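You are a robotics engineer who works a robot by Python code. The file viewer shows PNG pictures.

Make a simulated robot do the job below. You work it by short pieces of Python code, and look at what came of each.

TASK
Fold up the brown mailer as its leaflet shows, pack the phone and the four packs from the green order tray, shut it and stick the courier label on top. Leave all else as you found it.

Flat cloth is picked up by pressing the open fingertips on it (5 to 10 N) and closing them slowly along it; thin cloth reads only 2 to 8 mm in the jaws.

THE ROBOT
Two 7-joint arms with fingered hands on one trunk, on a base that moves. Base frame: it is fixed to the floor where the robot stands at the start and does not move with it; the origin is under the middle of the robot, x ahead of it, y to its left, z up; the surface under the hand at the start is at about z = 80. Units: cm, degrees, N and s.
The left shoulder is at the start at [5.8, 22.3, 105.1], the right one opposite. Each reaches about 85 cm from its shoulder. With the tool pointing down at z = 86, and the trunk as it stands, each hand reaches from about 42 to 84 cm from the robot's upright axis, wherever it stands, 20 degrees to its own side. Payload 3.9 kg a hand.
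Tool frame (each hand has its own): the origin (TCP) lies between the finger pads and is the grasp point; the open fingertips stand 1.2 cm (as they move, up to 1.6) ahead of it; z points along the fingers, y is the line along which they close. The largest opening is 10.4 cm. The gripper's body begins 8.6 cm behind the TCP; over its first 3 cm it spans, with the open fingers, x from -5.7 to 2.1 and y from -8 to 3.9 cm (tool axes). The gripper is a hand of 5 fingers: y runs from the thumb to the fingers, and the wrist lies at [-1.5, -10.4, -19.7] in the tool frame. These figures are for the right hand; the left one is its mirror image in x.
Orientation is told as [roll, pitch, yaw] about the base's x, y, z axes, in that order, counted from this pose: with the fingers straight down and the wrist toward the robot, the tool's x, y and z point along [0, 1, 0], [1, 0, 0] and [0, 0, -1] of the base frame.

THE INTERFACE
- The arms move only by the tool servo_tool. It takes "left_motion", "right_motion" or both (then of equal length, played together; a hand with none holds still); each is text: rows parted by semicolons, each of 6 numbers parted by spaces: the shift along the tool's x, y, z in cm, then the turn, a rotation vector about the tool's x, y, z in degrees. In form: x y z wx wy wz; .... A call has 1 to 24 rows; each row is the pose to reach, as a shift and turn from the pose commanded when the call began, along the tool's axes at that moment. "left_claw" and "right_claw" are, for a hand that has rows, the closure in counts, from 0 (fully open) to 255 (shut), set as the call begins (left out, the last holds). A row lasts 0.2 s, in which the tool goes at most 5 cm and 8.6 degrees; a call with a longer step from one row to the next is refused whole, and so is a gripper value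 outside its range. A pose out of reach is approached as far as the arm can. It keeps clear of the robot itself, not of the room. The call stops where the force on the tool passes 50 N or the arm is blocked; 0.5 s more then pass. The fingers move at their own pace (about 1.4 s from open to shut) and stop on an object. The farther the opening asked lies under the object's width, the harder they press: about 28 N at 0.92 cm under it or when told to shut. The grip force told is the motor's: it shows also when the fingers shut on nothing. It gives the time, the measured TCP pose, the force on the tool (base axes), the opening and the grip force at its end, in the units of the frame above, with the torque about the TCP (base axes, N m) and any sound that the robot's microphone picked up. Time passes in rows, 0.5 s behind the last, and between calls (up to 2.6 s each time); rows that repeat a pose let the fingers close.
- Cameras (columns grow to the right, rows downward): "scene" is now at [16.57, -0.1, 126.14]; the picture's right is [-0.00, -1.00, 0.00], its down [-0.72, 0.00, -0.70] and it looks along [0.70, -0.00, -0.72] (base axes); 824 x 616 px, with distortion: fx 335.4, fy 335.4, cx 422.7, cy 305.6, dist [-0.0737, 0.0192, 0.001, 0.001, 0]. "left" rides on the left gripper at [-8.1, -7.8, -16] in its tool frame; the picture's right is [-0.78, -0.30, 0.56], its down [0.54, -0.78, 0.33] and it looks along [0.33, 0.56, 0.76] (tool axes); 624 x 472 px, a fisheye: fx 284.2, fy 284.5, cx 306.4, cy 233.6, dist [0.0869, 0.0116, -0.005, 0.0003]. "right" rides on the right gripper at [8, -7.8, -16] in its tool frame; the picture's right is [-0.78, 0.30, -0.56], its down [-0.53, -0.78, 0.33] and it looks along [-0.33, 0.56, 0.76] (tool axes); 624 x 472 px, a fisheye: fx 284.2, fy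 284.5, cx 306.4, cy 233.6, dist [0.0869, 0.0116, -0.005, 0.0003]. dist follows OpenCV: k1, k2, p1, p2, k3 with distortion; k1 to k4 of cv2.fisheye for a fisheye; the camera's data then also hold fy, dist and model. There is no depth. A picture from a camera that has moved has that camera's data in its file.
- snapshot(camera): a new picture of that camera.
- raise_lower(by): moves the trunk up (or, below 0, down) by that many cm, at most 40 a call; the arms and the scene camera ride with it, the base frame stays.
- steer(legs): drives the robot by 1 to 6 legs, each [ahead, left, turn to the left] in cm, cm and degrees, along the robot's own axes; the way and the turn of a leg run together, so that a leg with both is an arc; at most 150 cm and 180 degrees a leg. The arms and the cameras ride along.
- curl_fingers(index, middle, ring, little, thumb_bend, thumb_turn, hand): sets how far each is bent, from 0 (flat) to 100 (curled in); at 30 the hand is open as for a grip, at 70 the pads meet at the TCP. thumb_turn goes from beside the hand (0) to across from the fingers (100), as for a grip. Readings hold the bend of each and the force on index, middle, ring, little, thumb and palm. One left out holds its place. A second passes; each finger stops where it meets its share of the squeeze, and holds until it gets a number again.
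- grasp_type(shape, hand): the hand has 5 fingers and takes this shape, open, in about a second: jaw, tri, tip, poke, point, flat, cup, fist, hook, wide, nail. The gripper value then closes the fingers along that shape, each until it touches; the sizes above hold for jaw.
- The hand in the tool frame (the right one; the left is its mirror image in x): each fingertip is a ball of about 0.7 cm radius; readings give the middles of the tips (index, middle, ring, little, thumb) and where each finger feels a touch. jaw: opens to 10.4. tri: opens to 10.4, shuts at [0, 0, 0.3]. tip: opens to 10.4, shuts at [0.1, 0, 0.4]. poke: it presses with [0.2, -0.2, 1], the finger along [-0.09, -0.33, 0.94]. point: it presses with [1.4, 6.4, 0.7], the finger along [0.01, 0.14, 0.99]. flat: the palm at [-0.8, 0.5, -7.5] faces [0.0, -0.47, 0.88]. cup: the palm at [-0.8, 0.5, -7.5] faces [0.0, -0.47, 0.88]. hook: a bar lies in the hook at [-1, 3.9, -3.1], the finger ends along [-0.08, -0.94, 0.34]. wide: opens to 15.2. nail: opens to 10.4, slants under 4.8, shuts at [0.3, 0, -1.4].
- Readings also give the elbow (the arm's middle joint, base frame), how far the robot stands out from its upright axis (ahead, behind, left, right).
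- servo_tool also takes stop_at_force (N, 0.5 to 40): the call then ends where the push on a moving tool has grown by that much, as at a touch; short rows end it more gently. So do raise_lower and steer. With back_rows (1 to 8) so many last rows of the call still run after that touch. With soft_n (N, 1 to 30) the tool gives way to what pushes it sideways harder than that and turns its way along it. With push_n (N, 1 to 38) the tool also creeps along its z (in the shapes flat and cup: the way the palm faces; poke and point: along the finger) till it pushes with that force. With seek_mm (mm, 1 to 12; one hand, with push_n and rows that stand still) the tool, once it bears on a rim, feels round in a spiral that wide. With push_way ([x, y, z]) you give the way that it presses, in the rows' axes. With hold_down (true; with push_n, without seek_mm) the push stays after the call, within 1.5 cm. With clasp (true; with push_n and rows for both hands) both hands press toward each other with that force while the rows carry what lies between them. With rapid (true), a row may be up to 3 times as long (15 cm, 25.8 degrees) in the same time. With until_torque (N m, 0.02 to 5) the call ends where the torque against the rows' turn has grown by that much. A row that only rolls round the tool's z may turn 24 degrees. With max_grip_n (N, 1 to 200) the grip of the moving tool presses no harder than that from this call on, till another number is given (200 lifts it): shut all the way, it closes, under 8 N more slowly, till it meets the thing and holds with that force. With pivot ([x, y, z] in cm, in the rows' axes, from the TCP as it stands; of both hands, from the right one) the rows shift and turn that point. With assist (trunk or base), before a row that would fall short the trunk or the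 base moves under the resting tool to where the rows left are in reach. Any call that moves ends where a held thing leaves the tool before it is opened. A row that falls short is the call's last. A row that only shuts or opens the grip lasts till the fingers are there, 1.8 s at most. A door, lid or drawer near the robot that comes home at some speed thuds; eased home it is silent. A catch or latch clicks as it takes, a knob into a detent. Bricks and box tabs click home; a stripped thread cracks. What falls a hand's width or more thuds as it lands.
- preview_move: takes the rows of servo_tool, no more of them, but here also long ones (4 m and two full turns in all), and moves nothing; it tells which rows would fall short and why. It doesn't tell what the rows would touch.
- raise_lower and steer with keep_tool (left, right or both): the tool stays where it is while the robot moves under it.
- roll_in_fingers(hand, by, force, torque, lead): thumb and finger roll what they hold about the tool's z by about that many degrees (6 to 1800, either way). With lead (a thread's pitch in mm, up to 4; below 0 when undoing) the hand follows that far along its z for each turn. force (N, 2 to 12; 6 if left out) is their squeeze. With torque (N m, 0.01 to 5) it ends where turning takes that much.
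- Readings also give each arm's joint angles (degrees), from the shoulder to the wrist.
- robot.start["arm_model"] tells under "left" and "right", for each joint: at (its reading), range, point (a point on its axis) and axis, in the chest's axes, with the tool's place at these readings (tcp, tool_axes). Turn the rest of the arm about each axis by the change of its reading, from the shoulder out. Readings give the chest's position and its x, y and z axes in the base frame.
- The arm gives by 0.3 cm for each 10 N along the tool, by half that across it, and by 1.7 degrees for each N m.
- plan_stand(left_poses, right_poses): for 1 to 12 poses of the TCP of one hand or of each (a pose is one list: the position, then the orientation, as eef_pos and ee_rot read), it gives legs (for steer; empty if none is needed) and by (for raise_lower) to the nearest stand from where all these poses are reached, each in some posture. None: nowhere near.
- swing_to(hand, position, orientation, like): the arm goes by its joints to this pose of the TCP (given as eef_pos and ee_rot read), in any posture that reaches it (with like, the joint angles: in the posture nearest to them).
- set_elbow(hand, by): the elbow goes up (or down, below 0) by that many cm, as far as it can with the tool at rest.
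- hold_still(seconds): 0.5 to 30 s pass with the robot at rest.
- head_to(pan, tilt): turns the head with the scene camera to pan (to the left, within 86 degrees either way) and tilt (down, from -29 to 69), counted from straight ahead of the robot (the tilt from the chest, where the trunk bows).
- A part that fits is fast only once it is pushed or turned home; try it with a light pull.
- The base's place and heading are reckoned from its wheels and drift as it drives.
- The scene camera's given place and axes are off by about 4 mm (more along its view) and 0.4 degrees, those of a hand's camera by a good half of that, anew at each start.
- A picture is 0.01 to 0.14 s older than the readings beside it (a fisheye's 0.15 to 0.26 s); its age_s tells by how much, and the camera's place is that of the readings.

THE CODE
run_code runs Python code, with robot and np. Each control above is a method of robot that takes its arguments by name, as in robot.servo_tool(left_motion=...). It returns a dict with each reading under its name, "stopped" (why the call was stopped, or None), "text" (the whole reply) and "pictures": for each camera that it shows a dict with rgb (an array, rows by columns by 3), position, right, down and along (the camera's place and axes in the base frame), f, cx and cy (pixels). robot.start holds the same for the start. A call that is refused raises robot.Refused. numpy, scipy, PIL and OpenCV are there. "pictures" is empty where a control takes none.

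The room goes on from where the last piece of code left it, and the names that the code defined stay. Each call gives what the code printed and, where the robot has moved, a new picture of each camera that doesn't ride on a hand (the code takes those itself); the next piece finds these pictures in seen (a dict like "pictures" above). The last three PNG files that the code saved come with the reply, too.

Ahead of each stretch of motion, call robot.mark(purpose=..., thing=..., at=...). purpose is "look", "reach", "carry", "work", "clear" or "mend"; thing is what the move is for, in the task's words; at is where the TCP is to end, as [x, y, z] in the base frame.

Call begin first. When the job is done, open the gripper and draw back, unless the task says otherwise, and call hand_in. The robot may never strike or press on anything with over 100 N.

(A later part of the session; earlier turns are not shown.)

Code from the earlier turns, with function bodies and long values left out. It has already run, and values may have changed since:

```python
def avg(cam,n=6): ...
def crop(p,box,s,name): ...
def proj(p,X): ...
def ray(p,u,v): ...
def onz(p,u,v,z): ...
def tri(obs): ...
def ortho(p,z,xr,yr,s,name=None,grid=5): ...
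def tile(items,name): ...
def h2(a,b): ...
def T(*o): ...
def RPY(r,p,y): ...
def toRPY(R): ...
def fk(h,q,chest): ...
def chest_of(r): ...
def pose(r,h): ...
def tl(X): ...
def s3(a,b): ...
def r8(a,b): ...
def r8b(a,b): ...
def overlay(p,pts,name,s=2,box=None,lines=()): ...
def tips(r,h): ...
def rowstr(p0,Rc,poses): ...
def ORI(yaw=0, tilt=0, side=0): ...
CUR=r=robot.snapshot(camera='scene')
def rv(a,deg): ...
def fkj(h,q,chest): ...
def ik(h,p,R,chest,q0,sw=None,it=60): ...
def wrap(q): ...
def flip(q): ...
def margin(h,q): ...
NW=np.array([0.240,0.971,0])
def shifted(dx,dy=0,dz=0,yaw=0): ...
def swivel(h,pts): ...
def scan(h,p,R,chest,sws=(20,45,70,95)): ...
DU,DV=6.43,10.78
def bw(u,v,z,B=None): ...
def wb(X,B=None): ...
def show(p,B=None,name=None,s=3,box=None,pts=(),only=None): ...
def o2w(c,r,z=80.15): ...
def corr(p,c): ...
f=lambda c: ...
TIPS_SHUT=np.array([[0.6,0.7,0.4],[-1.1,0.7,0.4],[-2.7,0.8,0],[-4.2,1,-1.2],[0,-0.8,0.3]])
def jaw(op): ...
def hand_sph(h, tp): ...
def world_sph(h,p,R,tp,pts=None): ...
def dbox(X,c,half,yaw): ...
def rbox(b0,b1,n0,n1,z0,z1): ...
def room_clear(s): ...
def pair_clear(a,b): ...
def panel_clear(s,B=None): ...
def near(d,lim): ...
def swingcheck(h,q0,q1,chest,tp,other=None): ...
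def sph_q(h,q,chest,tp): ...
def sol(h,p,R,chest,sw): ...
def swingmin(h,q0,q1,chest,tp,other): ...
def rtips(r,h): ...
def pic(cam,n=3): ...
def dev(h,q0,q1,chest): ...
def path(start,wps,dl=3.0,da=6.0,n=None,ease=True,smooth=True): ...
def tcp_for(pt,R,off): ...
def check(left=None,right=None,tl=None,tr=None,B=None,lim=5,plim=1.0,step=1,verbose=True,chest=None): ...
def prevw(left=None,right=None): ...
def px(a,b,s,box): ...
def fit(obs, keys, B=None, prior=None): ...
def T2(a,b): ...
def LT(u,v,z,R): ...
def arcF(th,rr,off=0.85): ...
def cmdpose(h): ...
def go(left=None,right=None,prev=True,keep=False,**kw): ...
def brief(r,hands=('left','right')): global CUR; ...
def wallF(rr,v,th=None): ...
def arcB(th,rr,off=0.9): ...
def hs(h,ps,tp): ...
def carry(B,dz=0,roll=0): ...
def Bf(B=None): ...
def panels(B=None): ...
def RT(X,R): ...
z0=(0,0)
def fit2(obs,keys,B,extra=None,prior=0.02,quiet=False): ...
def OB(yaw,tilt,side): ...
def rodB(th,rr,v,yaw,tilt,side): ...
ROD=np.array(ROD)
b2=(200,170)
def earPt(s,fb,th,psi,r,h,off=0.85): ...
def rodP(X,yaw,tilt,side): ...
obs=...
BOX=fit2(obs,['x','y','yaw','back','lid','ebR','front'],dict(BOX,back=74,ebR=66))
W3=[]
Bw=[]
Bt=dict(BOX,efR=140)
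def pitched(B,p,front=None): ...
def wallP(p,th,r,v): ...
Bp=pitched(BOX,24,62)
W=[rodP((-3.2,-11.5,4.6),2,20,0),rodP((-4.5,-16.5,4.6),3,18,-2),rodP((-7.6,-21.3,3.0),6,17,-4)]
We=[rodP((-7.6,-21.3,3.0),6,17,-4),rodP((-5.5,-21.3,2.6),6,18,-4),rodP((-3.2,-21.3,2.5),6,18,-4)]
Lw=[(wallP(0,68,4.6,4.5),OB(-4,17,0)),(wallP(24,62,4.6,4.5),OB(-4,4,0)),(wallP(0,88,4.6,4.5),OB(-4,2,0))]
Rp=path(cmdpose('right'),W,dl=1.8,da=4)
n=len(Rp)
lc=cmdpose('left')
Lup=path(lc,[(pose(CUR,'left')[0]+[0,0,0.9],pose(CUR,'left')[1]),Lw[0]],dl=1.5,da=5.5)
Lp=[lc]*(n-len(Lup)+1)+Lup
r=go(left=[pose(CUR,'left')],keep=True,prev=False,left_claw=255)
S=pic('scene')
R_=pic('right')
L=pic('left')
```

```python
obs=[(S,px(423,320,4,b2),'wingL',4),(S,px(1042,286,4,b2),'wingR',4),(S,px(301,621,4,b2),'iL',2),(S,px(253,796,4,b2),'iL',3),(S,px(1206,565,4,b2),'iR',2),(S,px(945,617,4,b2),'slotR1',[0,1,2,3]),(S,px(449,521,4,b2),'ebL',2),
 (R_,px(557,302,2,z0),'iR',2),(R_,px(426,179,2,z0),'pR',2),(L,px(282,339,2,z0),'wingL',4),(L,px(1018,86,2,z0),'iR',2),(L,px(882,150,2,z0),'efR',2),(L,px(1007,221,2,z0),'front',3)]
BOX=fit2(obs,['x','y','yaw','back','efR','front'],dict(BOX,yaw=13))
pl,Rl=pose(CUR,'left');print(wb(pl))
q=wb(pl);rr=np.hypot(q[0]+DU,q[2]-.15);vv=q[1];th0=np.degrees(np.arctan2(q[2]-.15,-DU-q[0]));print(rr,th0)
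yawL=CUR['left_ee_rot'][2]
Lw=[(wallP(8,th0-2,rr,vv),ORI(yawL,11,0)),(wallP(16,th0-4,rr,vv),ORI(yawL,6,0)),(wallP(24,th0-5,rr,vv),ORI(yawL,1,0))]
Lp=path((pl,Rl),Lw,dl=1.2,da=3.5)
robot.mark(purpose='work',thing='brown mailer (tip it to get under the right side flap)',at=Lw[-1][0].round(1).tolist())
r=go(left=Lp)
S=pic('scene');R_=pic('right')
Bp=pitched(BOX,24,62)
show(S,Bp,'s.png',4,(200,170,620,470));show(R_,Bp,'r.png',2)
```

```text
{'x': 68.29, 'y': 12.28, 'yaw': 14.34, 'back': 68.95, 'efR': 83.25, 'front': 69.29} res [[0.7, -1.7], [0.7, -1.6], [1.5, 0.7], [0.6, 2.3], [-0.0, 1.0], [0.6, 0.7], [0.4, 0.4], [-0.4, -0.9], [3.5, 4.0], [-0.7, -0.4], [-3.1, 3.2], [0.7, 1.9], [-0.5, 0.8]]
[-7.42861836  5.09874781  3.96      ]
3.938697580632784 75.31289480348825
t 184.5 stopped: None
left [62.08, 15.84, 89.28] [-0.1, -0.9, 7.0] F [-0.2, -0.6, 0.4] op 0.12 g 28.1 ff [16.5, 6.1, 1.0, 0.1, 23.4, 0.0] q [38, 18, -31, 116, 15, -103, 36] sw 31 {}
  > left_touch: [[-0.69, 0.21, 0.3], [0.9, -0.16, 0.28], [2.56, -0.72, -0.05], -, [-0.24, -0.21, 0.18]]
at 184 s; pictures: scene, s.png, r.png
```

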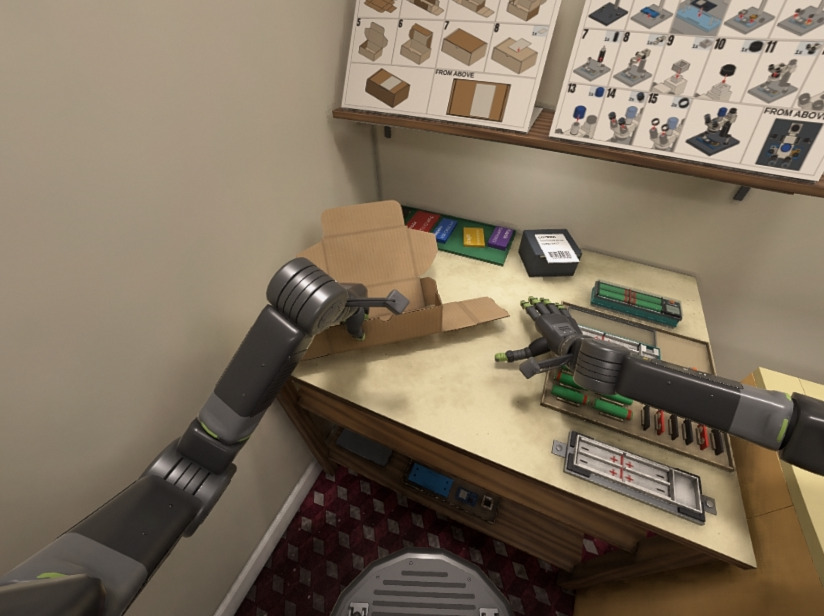

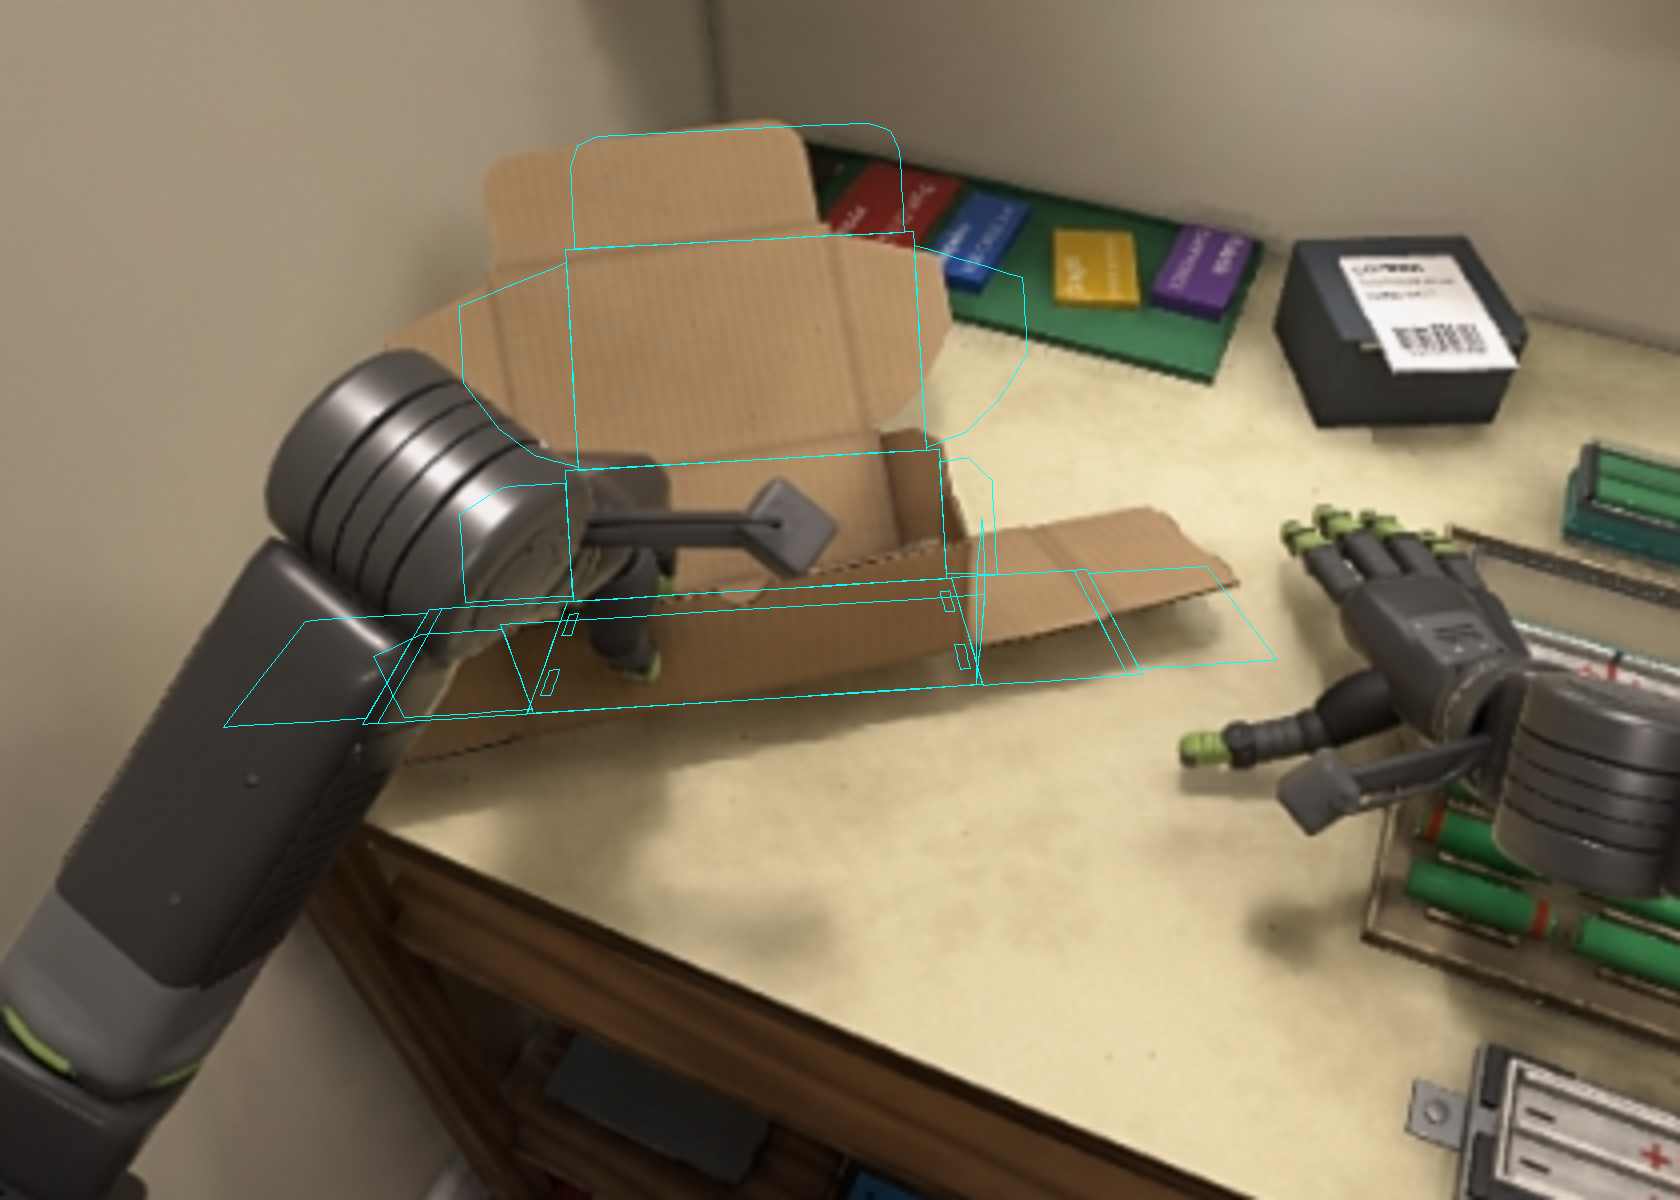

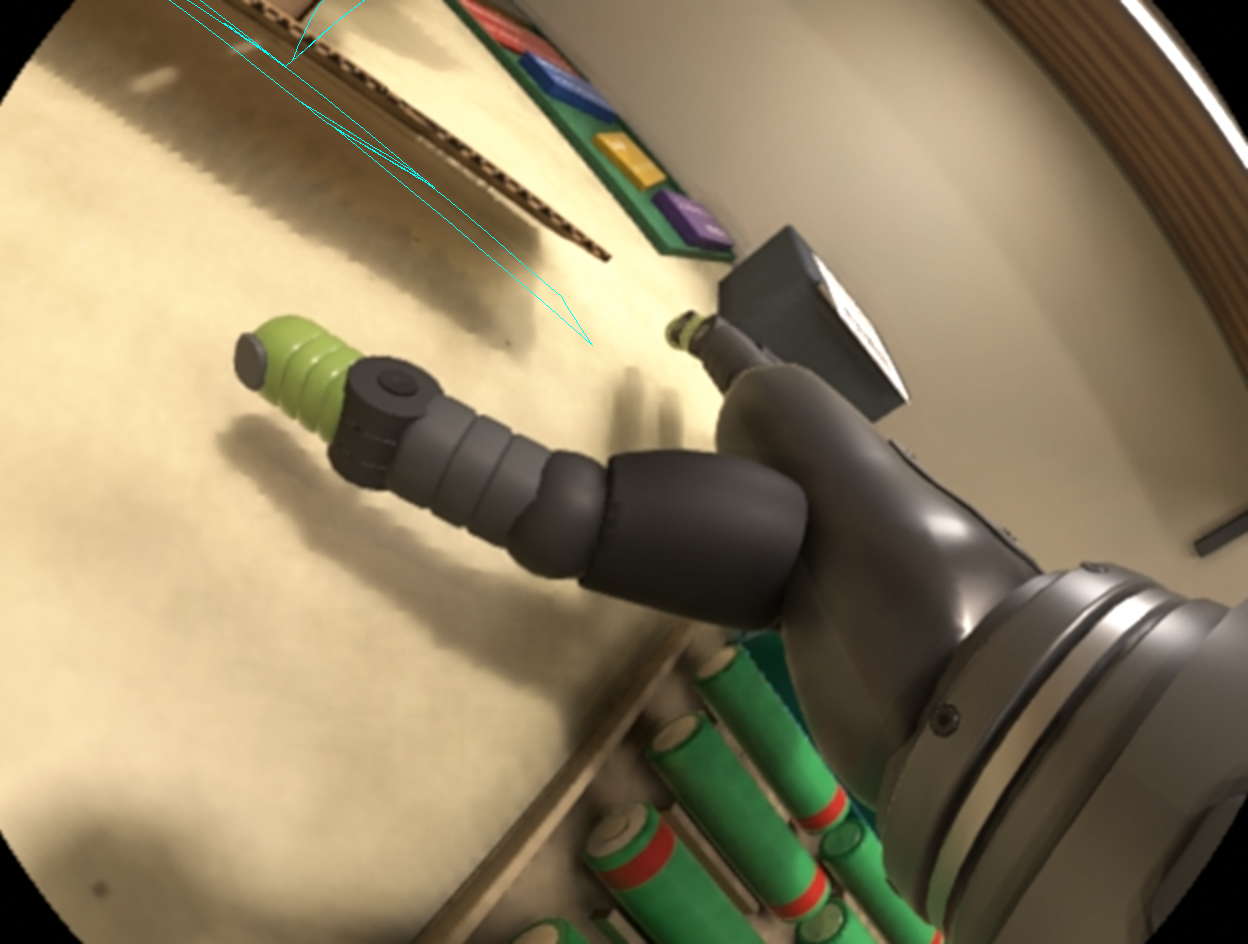

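```python
L=pic('left')
obs=[(S,px(386,345,4,b2),'wingL',4),(S,px(940,255,4,b2),'wingR',4),(S,px(951,322,4,b2),'wingR',3),(S,px(1240,582,4,b2),'iR',3),(S,px(1152,507,4,b2),'iR',2),(S,px(825,222,4,b2),'lid',3),(S,px(975,644,4,b2),'base',0),(S,px(968,541,4,b2),'front',3),
 (R_,px(610,258,2,z0),'iR',3)]
def ex(P): return [8*(P['iL'][:,2].min()-80.15)]
Bp=fit2(obs,['x','y','z','yaw','pitch','roll','front','back'],dict(Bp,yaw=20),ex,prior=0.1)
P=panels(Bp);print(P['base'].round(1),P['iR'].round(1),P['iL'].round(1),P['iL']@NW,P['wingL']@NW)
show(S,Bp,'s.png',4,(200,170,620,470));show(R_,Bp,'r.png',2);show(L,Bp,'l.png',2)
```

```text
{'x': 69.25, 'y': 13.5, 'z': 82.57, 'yaw': 24.53, 'pitch': 23.34, 'roll': -0.22, 'front': 70.73, 'back': 65.29} res [[-0.0, -0.7], [-0.8, -0.1], [0.0, 0.8], [0.2, 0.5], [-1.1, -0.1], [0.6, -0.1], [-0.2, 0.2], [0.6, -0.1], [0.2, -0.1]]
[[68.4  1.3 85.2]
 [79.1  6.1 80.1]
 [70.1 25.7 80. ]
 [59.4 20.9 85.1]] [[ 72.   -5.6  85. ]
 [ 81.9  -1.1  80.3]
 [ 84.7  -7.3  80.3]
 [ 74.8 -11.8  85. ]] [[56.6 28.1 84.9]
 [66.5 32.6 80.1]
 [63.7 38.8 80.1]
 [53.8 34.3 84.8]] [40.83916968 47.61528331 52.94454494 46.16843131] [44.48955777 46.64053392 48.99774251 51.61632624 53.61400177 49.80894958]
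at 184 s; pictures: s.png, r.png, l.png
```

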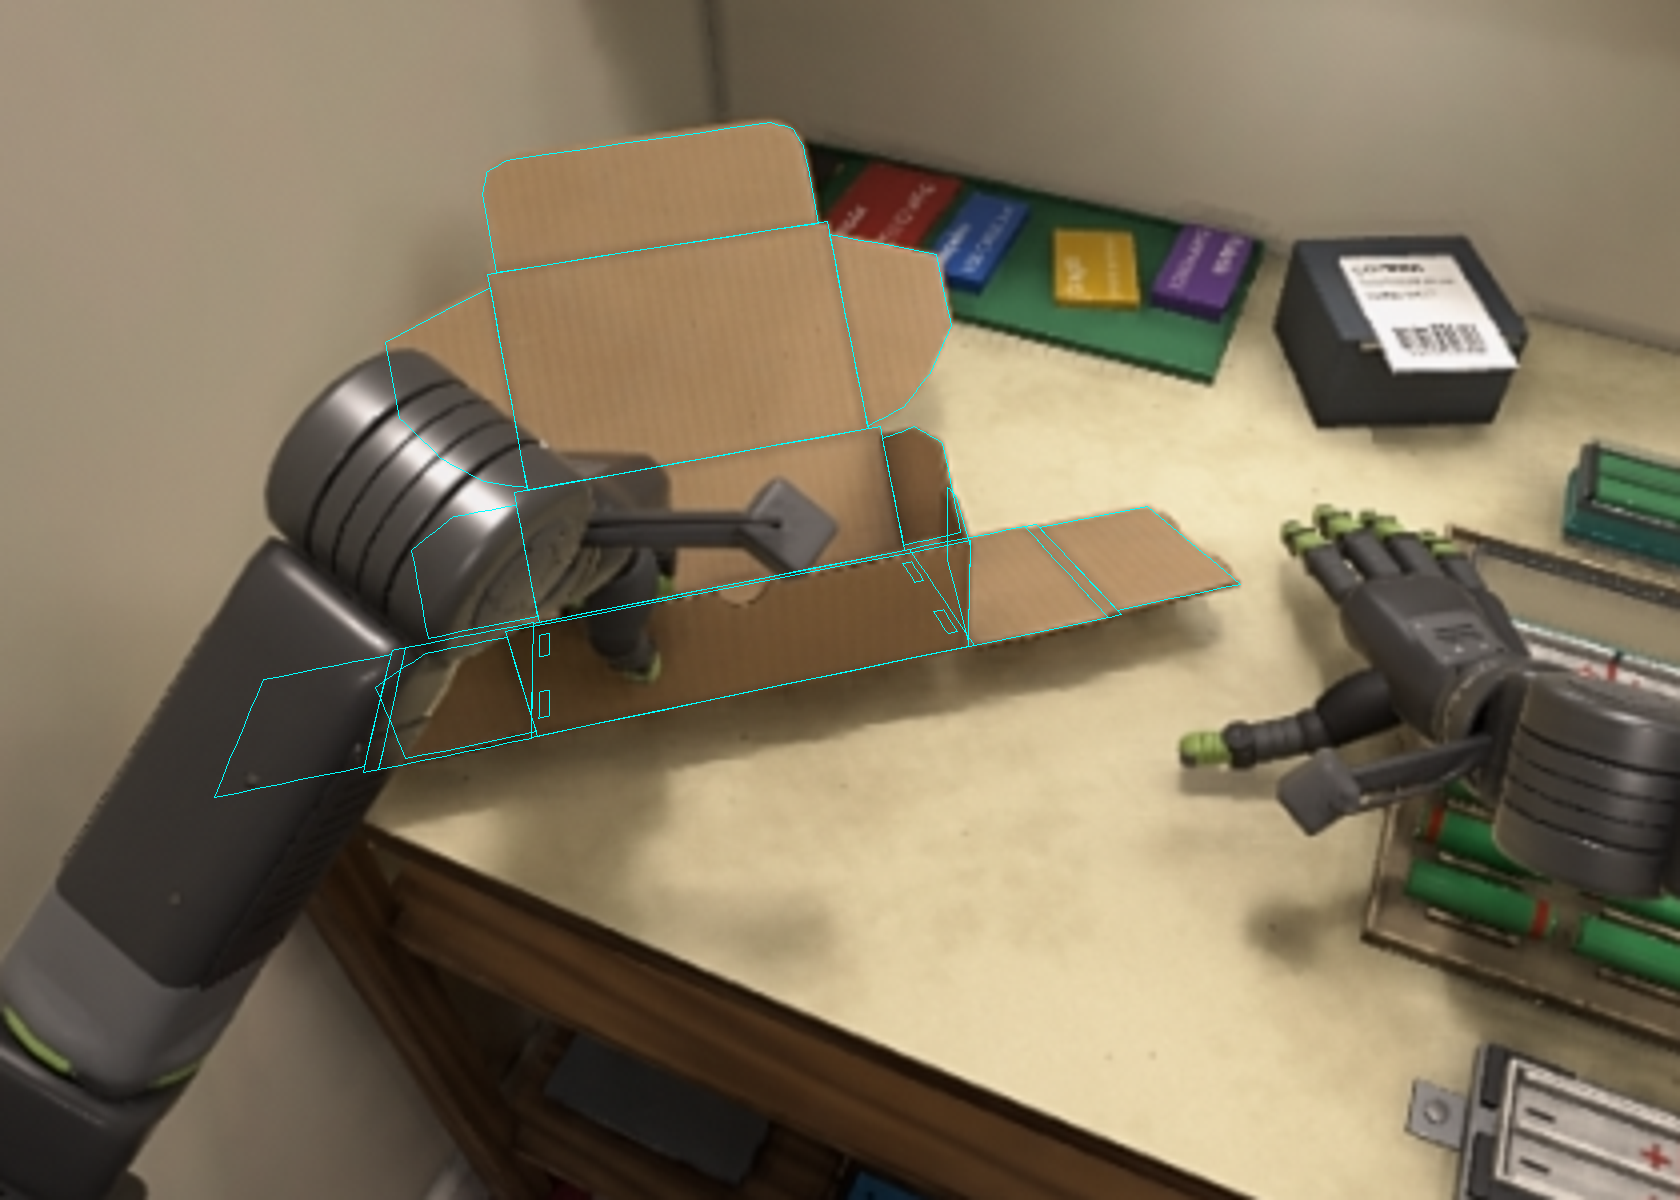

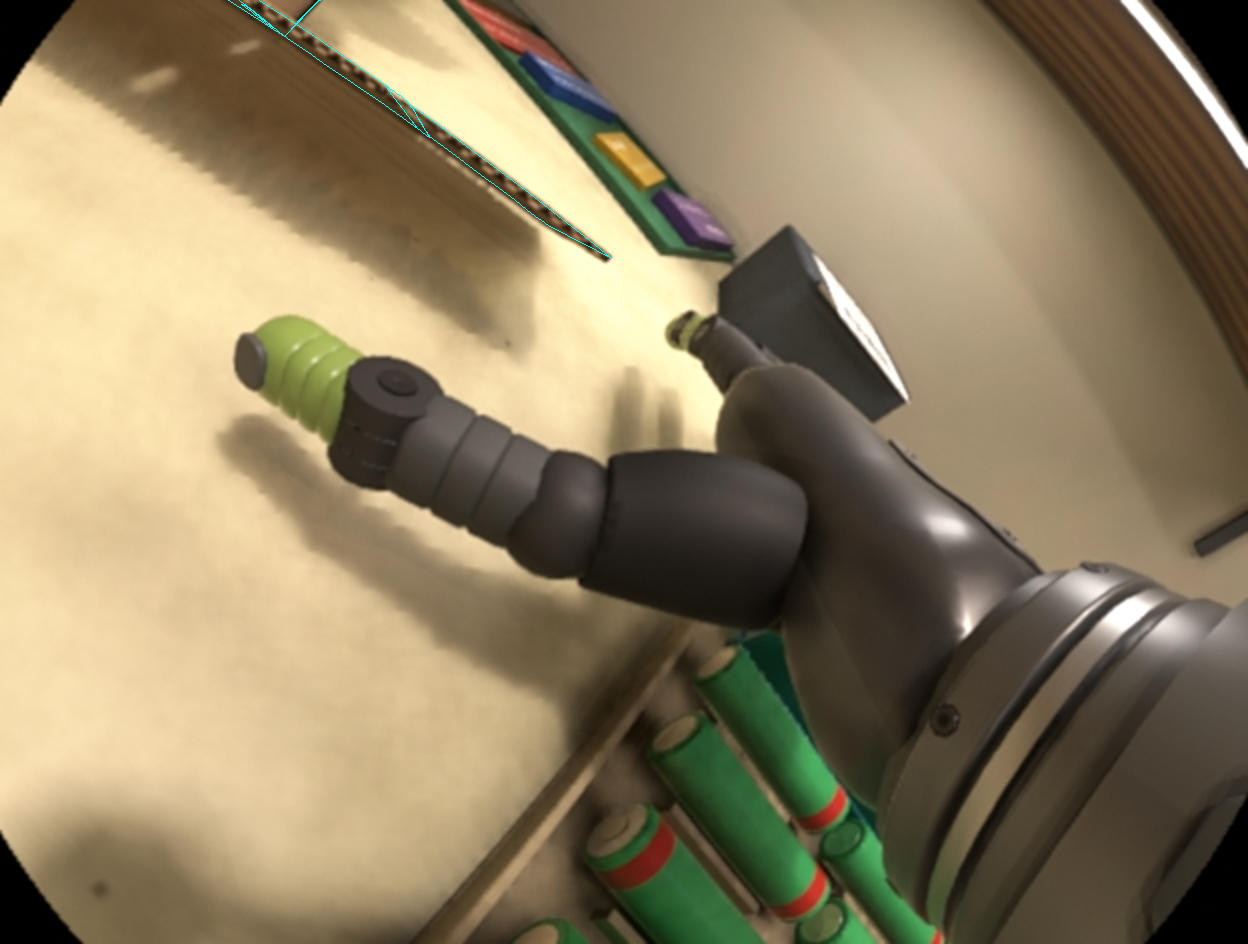

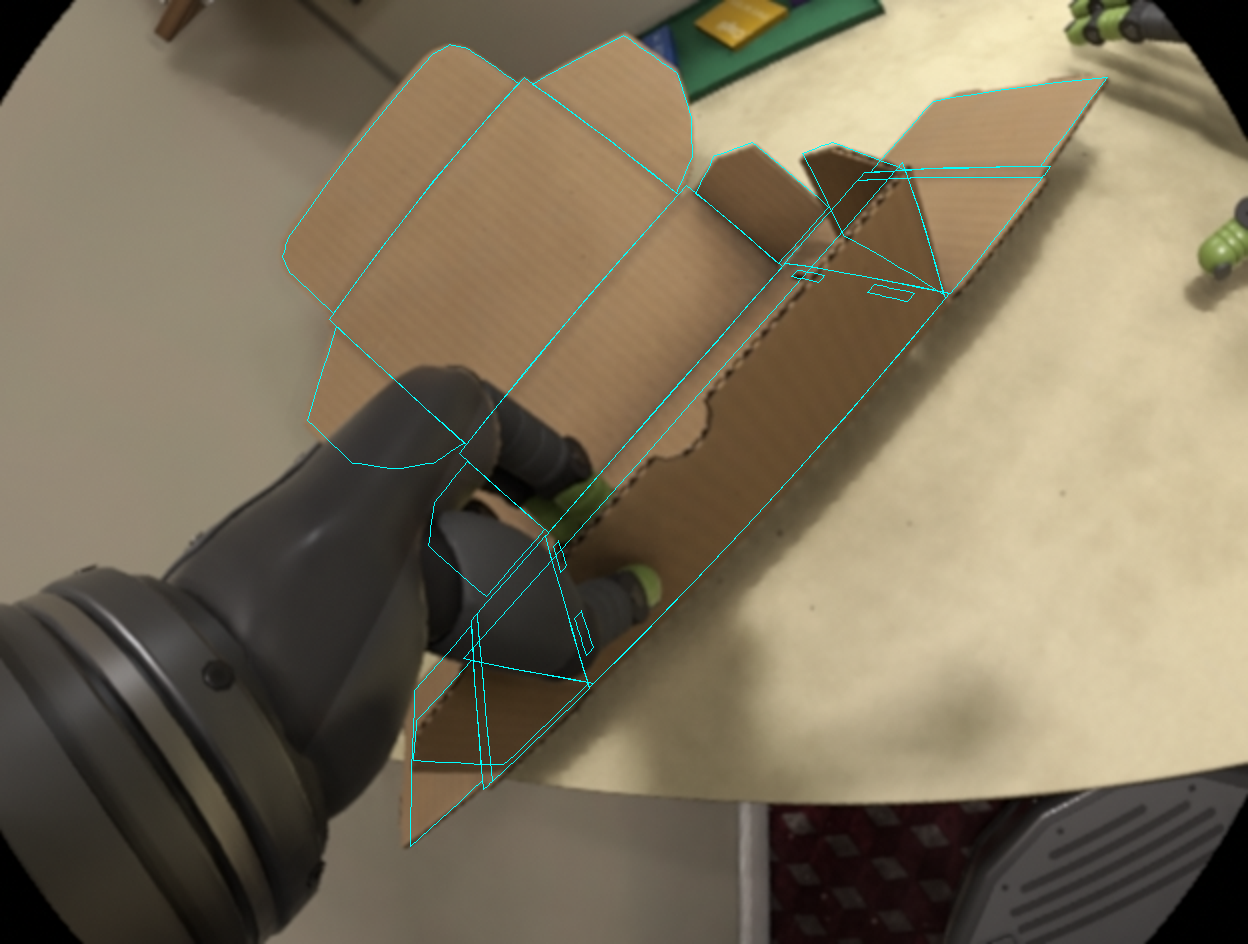

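```python
bc=P['base'][[1,2]].mean(0);ya=np.radians(Bp['yaw']);c=bc[:2]-DU*np.array([np.cos(ya),np.sin(ya)])
BOX=dict(Bp,x=c[0],y=c[1],z=80.15,pitch=0,roll=0,front=87,back=69)
pl,Rl=pose(CUR,'left');vv=wb(pl)[1];print(wb(pl),wb(wallP(23.3,70.7,rr,vv)))
We=[rodP((-6.5,-21.5,2.5),-2,18,-3),rodP((-3.0,-21.5,2.2),-1,19,-2)]
Rp=path(pose(CUR,'right'),We,dl=1.8,da=4)
check(right=Rp,tr=ROD,B=Bp,lim=3,plim=0.8,step=2)
Lw=[(wallP(12,79,rr,vv),ORI(yawL,2,0)),(wallP(0,86,rr,vv)+[0,0,0.1],ORI(yawL+2,4,0))]
Ld=path((pl,Rl),Lw,dl=1.1,da=3.5)
Lp=[(pl,Rl)]*(len(Rp)-1)+Ld
robot.mark(purpose='work',thing='brown mailer (right side wall up)',at=We[-1][0].round(1).tolist())
r=go(left=Lp,right=Rp)
pp=pose(CUR,'left')
r=go(left=[pp]*4,keep=True,prev=False,push_n=17,hold_down=True,push_way=list(pp[1].T@[0,0,-1]));brief(r,['right'])
S=pic('scene');R_=pic('right');L=pic('left')
Bt=dict(BOX,sR=15)
show(S,Bt,'s.png',4,(200,170,620,470));show(R_,Bt,'r.png',2);show(L,Bt,'l.png',2)
```

```text
[-5.02520081  5.11534891  9.28      ] [-5.10647081  5.11534891  9.16581827]
0  r:[ 74.  -18.9  78.1] {'table': 2.0, 'batt': 0.9}{} pair 20.5
2  r:[ 76.8 -18.3  77.9] {'table': 2.0, 'batt': 1.3}{} pair 21.2
4  r:[ 80.3 -17.1  77.7] {'table': 1.7, 'batt': 1.5}{} pair 22.2
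6  r:[ 82.8 -15.8  77.4] {'table': 1.5, 'batt': 1.3, 'printer': 2.2}{'iR': (-0.1, 32)} pair 22.8
7  r:[ 83.7 -15.3  77.3] {'table': 1.5, 'batt': 1.3, 'printer': 2.0}{'iR': (-0.3, 32)} pair 23.1
t 187.6 stopped: None
left [60.67, 14.97, 84.26] [0.1, -4.2, 9.1] F [-0.7, -0.5, 3.8] op 0.03 g 28.1 ff [16.6, 9.0, 0.4, 0.0, 25.8, 0.1] q [30, 20, -35, 118, 7, -95, 41] sw 33 {}
right [83.87, -15.36, 77.35] [-2.0, -19.4, 23.6] F [-0.6, -0.5, -0.5] op 14.64 g 0.1 ff [0.0, 0.0, 0.0, 0.1, 0.5, 0.1] q [70, 39, -92, 72, 23, -23, 62] sw 93 {'table': 1.4, 'batt': 1.3, 'printer': 1.9}
  > left_touch: [[-0.6, 0.24, 0.28], [1.0, -0.27, 0.41], [2.54, -0.63, 0.02], -, [-0.02, -0.36, 0.25]]
  > right_touch: [-, -, -, -, [8.5, -3.1, -7.98]]
t 188.7 stopped: None
left [60.65, 14.95, 84.08] [-0.1, -4.8, 8.9] F [-0.69, -0.64, 11.51] op 0.12 g 27.7 ff [17.8, 11.0, 1.0, 0.0, 28.9, 0.0] q [30, 20, -35, 118, 6, -94, 41] sw 33 {}
  > left_touch: [[-0.55, 0.19, 0.32], [0.89, -0.26, 0.3], [2.63, -0.81, -0.17], -, [-0.01, -0.28, 0.23]]
  > right_touch: [-, -, -, -, [10.59, -2.86, -7.14]]
t 188.7 stopped: None
right [83.83, -15.42, 77.31] [-2.1, -19.4, 23.5] F [-0.04, 0.02, -1.26] op 14.63 g 0.7 ff [0.1, 0.1, 0.1, 0.1, 0.9, 0.1] q [70, 39, -92, 72, 24, -23, 62] sw 94 {'table': 1.4, 'batt': 1.3, 'printer': 1.9}
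  > left_touch: [[-0.55, 0.19, 0.32], [0.89, -0.26, 0.3], [2.63, -0.81, -0.17], -, [-0.01, -0.28, 0.23]]
  > right_touch: [-, -, -, -, [10.59, -2.86, -7.14]]
at 189 s; pictures: scene, s.png, r.png, l.png
```

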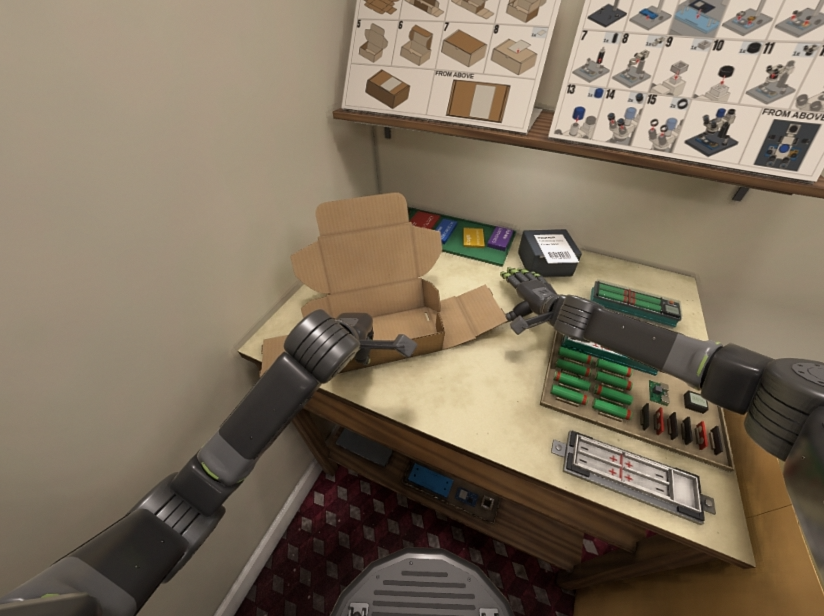

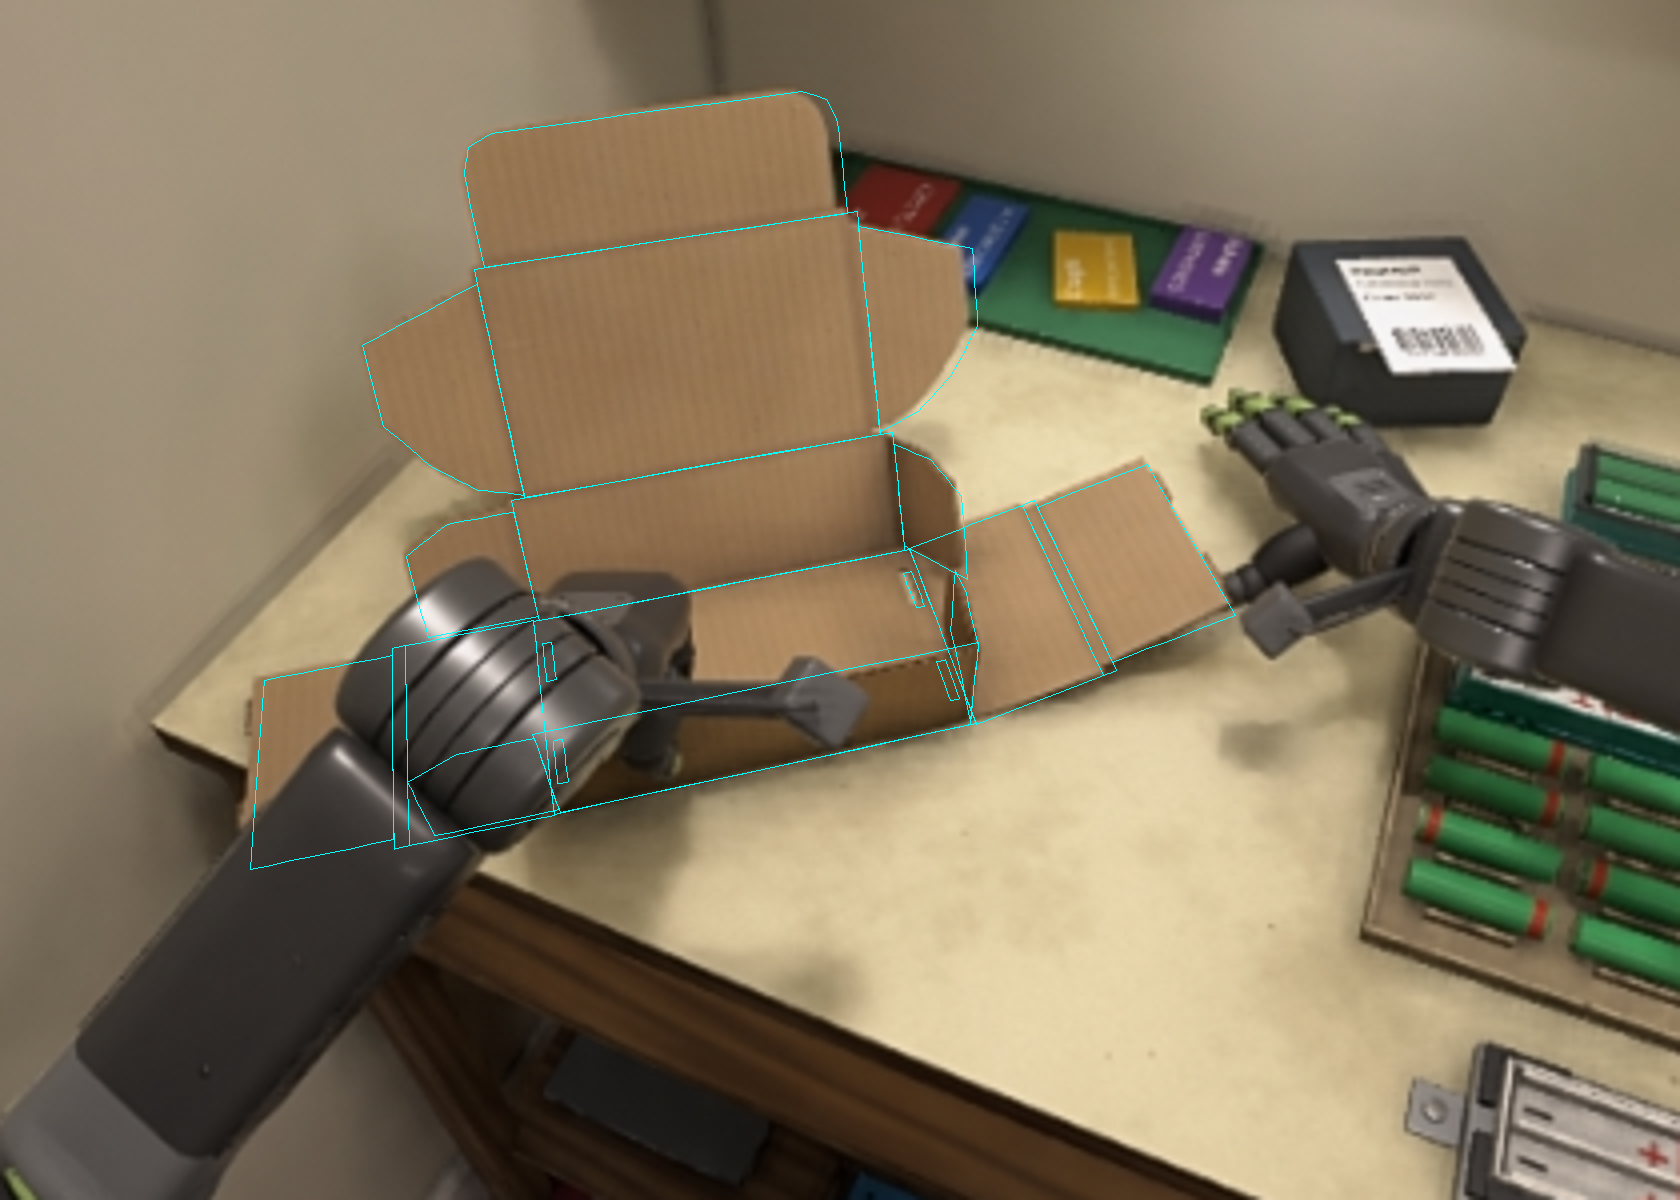

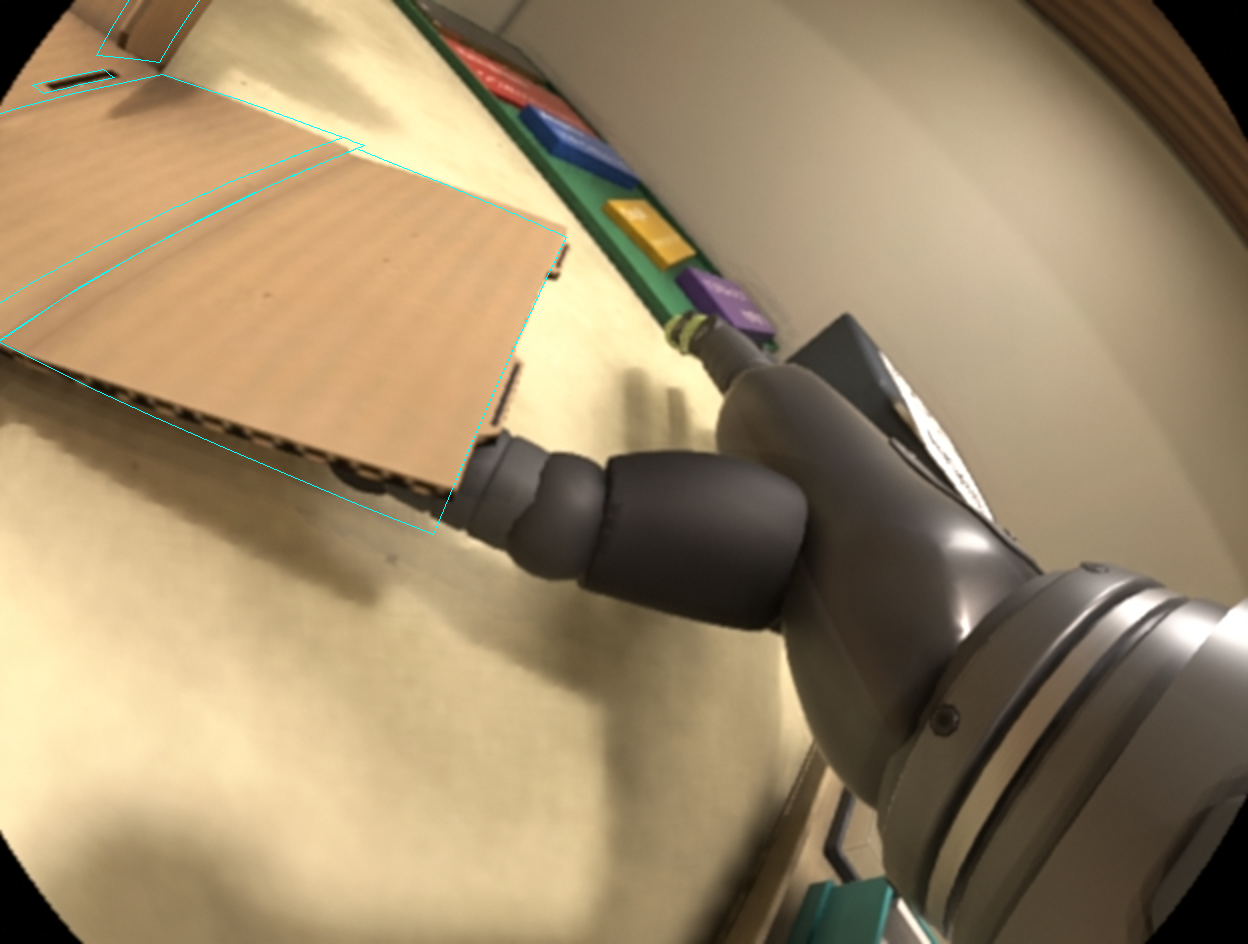

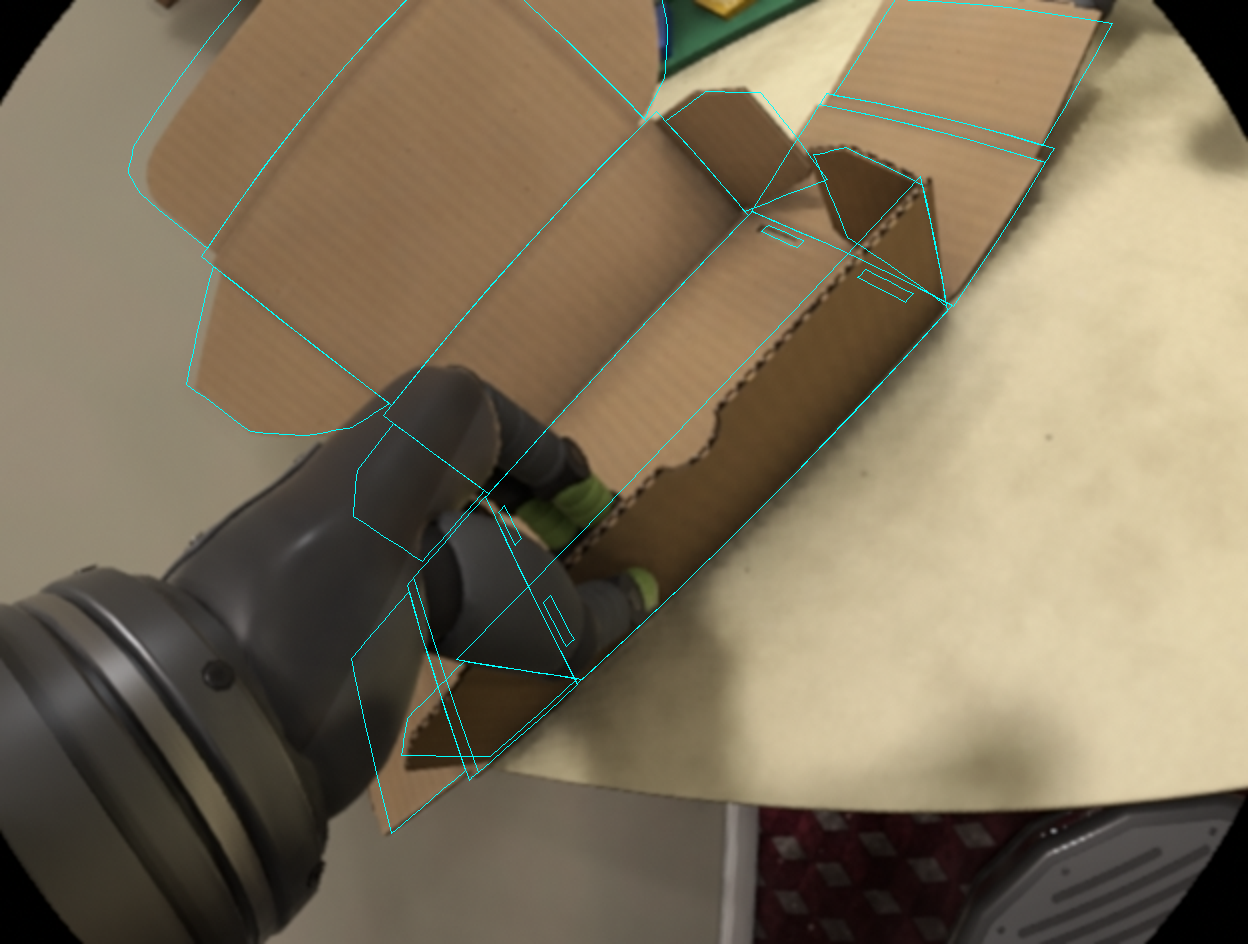

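```python
obs=[(S,px(361,347,4,b2),'wingL',4),(S,px(964,247,4,b2),'wingR',4),(S,px(256,678,4,b2),'iL',2),(S,px(1232,606,4,b2),'iR',3),(S,px(1143,458,4,b2),'iR',2),(S,px(909,586,4,b2),'slotR1',[0,1,2,3]),(S,px(978,720,4,b2),'base',0),
 (R_,px(566,230,2,z0),'iR',2),(R_,px(453,487,2,z0),'iR',3),(R_,px(81,80,2,z0),'slotR1',[0,1,2,3]),(L,px(192,388,2,z0),'wingL',4),(L,px(930,180,2,z0),'front',3),(L,px(406,768,2,z0),'efL',2),(L,px(386,834,2,z0),'iL',3),(L,px(778,236,2,z0),'slotR1',[0,1,2,3])]
BOX=fit2(obs,['x','y','yaw','back','front','sR','iR'],dict(BOX,sR=15))
def sidePt(s,phi,beta,r,u,off=0.95):
    f,g=np.radians(phi),np.radians(phi+beta)
    if beta==0: o=np.array([0,0.]);a=f
    else: o=7.0*np.array([np.cos(f),np.sin(f)]);a=g;r=r-7
    q=o+r*np.array([np.cos(a),np.sin(a)])+off*np.array([np.sin(a),-np.cos(a)])
    return np.array([u,s*(DV+q[0]),0.15+q[1]])
W=[];Bw=[]
for phi,be,r_,u,yaw,tilt,side in [(25,0,10.8,-2.8,-3,18,-1),(45,0,10.8,-2.3,-8,17,0),(68,0,11,-2,-11,16,0),(90,0,11.5,-2,-12,16,0),(92,30,11.8,-2,-12,16,0),(92,62,11.8,-2,-12,16,0)]:
    W.append(rodP(sidePt(-1,phi,be,r_,u),yaw,tilt,side));Bw.append(dict(BOX,sR=phi,iR=be,ebR=max(69,min(phi+10,90))))
check(right=W,tr=ROD,B=Bw,lim=3,plim=1.5)
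print([wb(p+R@ROD[4]).round(1) for p,R in W])
```

```text
{'x': 68.94, 'y': 13.43, 'yaw': 25.36, 'back': 67.03, 'front': 81.29, 'sR': 16.06, 'iR': 0.11} res [[-0.5, -0.9], [-0.4, -1.0], [1.3, 1.3], [-0.3, -0.6], [-0.7, -0.6], [0.3, -0.2], [-0.9, -0.6], [1.4, -4.8], [-0.5, 1.1], [0.4, -1.6], [-1.2, -1.4], [0.1, 0.2], [0.3, -0.6], [3.4, 0.9], [-0.9, -0.2]]
0  r:[ 83.9 -14.6  78.7] {'printer': 1.8, 'label': 2.8}{'iR': (0.1, 28)} pair 19.6
1  r:[ 82.7 -13.3  81.7] {}{'iR': (0.1, 28)} pair 16.7
2  r:[ 81.  -10.6  84.5] {}{'iR': (0.1, 28)} pair 13.0
3  r:[79.1 -7.1 86.1] {}{'iR': (0.1, 28)} pair 9.3
4  r:[77.9 -4.4 86.2] {}{'iR': (-0.1, 28)} pair 7.0
5  r:[77.  -2.5 84.6] {}{'iR': (-0.3, 28)} pair 5.7
[array([ -2.8, -21. ,   3.9]), array([ -2.3, -19.1,   7.1]), array([ -2. , -15.8,  10. ]), array([ -2. , -11.7,  11.7]), array([-2. , -8.8, 11.7]), array([-2. , -6.6, 10.1])]
at 189 s; pictures: none, as the robot has not moved
```

```python
Rp=path(cmdpose('right'),W[:5],dl=1.3,da=4)
robot.mark(purpose='work',thing='brown mailer (right side wall up)',at=W[4][0].round(1).tolist())
r=go(right=Rp);brief(r,['left'])
S=pic('scene');R_=pic('right');L=pic('left')
Bt=Bw[4]
show(S,Bt,'s.png',4,(200,170,620,470));show(R_,Bt,'r.png',2);show(L,Bt,'l.png',2)
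```

```text
t 192.3 stopped: None
right [77.79, -4.43, 86.29] [0.6, -16.0, 13.9] F [1.2, -2.2, 0.0] op 14.52 g 0.9 ff [0.1, 0.1, 0.0, 0.1, 2.4, 0.0] q [78, 32, -90, 92, 26, -57, 74] sw 87 {}
  > left_touch: [[-0.73, 0.19, 0.26], [0.91, -0.27, 0.47], [2.62, -0.78, -0.11], -, [-0.1, -0.41, 0.22]]
  > right_touch: [-, -, -, -, [11.05, -3.52, -6.07]]
t 192.3 stopped: None
left [60.63, 14.95, 84.08] [-0.1, -4.8, 9.0] F [-1.1, -1.2, 16.0] op 0.09 g 28.0 ff [20.1, 7.6, 1.9, 0.1, 29.0, 0.0] q [30, 20, -35, 118, 6, -94, 41] sw 33 {'table': 3.0}
  > left_touch: [[-0.73, 0.19, 0.26], [0.91, -0.27, 0.47], [2.62, -0.78, -0.11], -, [-0.1, -0.41, 0.22]]
  > right_touch: [-, -, -, -, [11.05, -3.52, -6.07]]
at 192 s; pictures: scene, s.png, r.png, l.png
```

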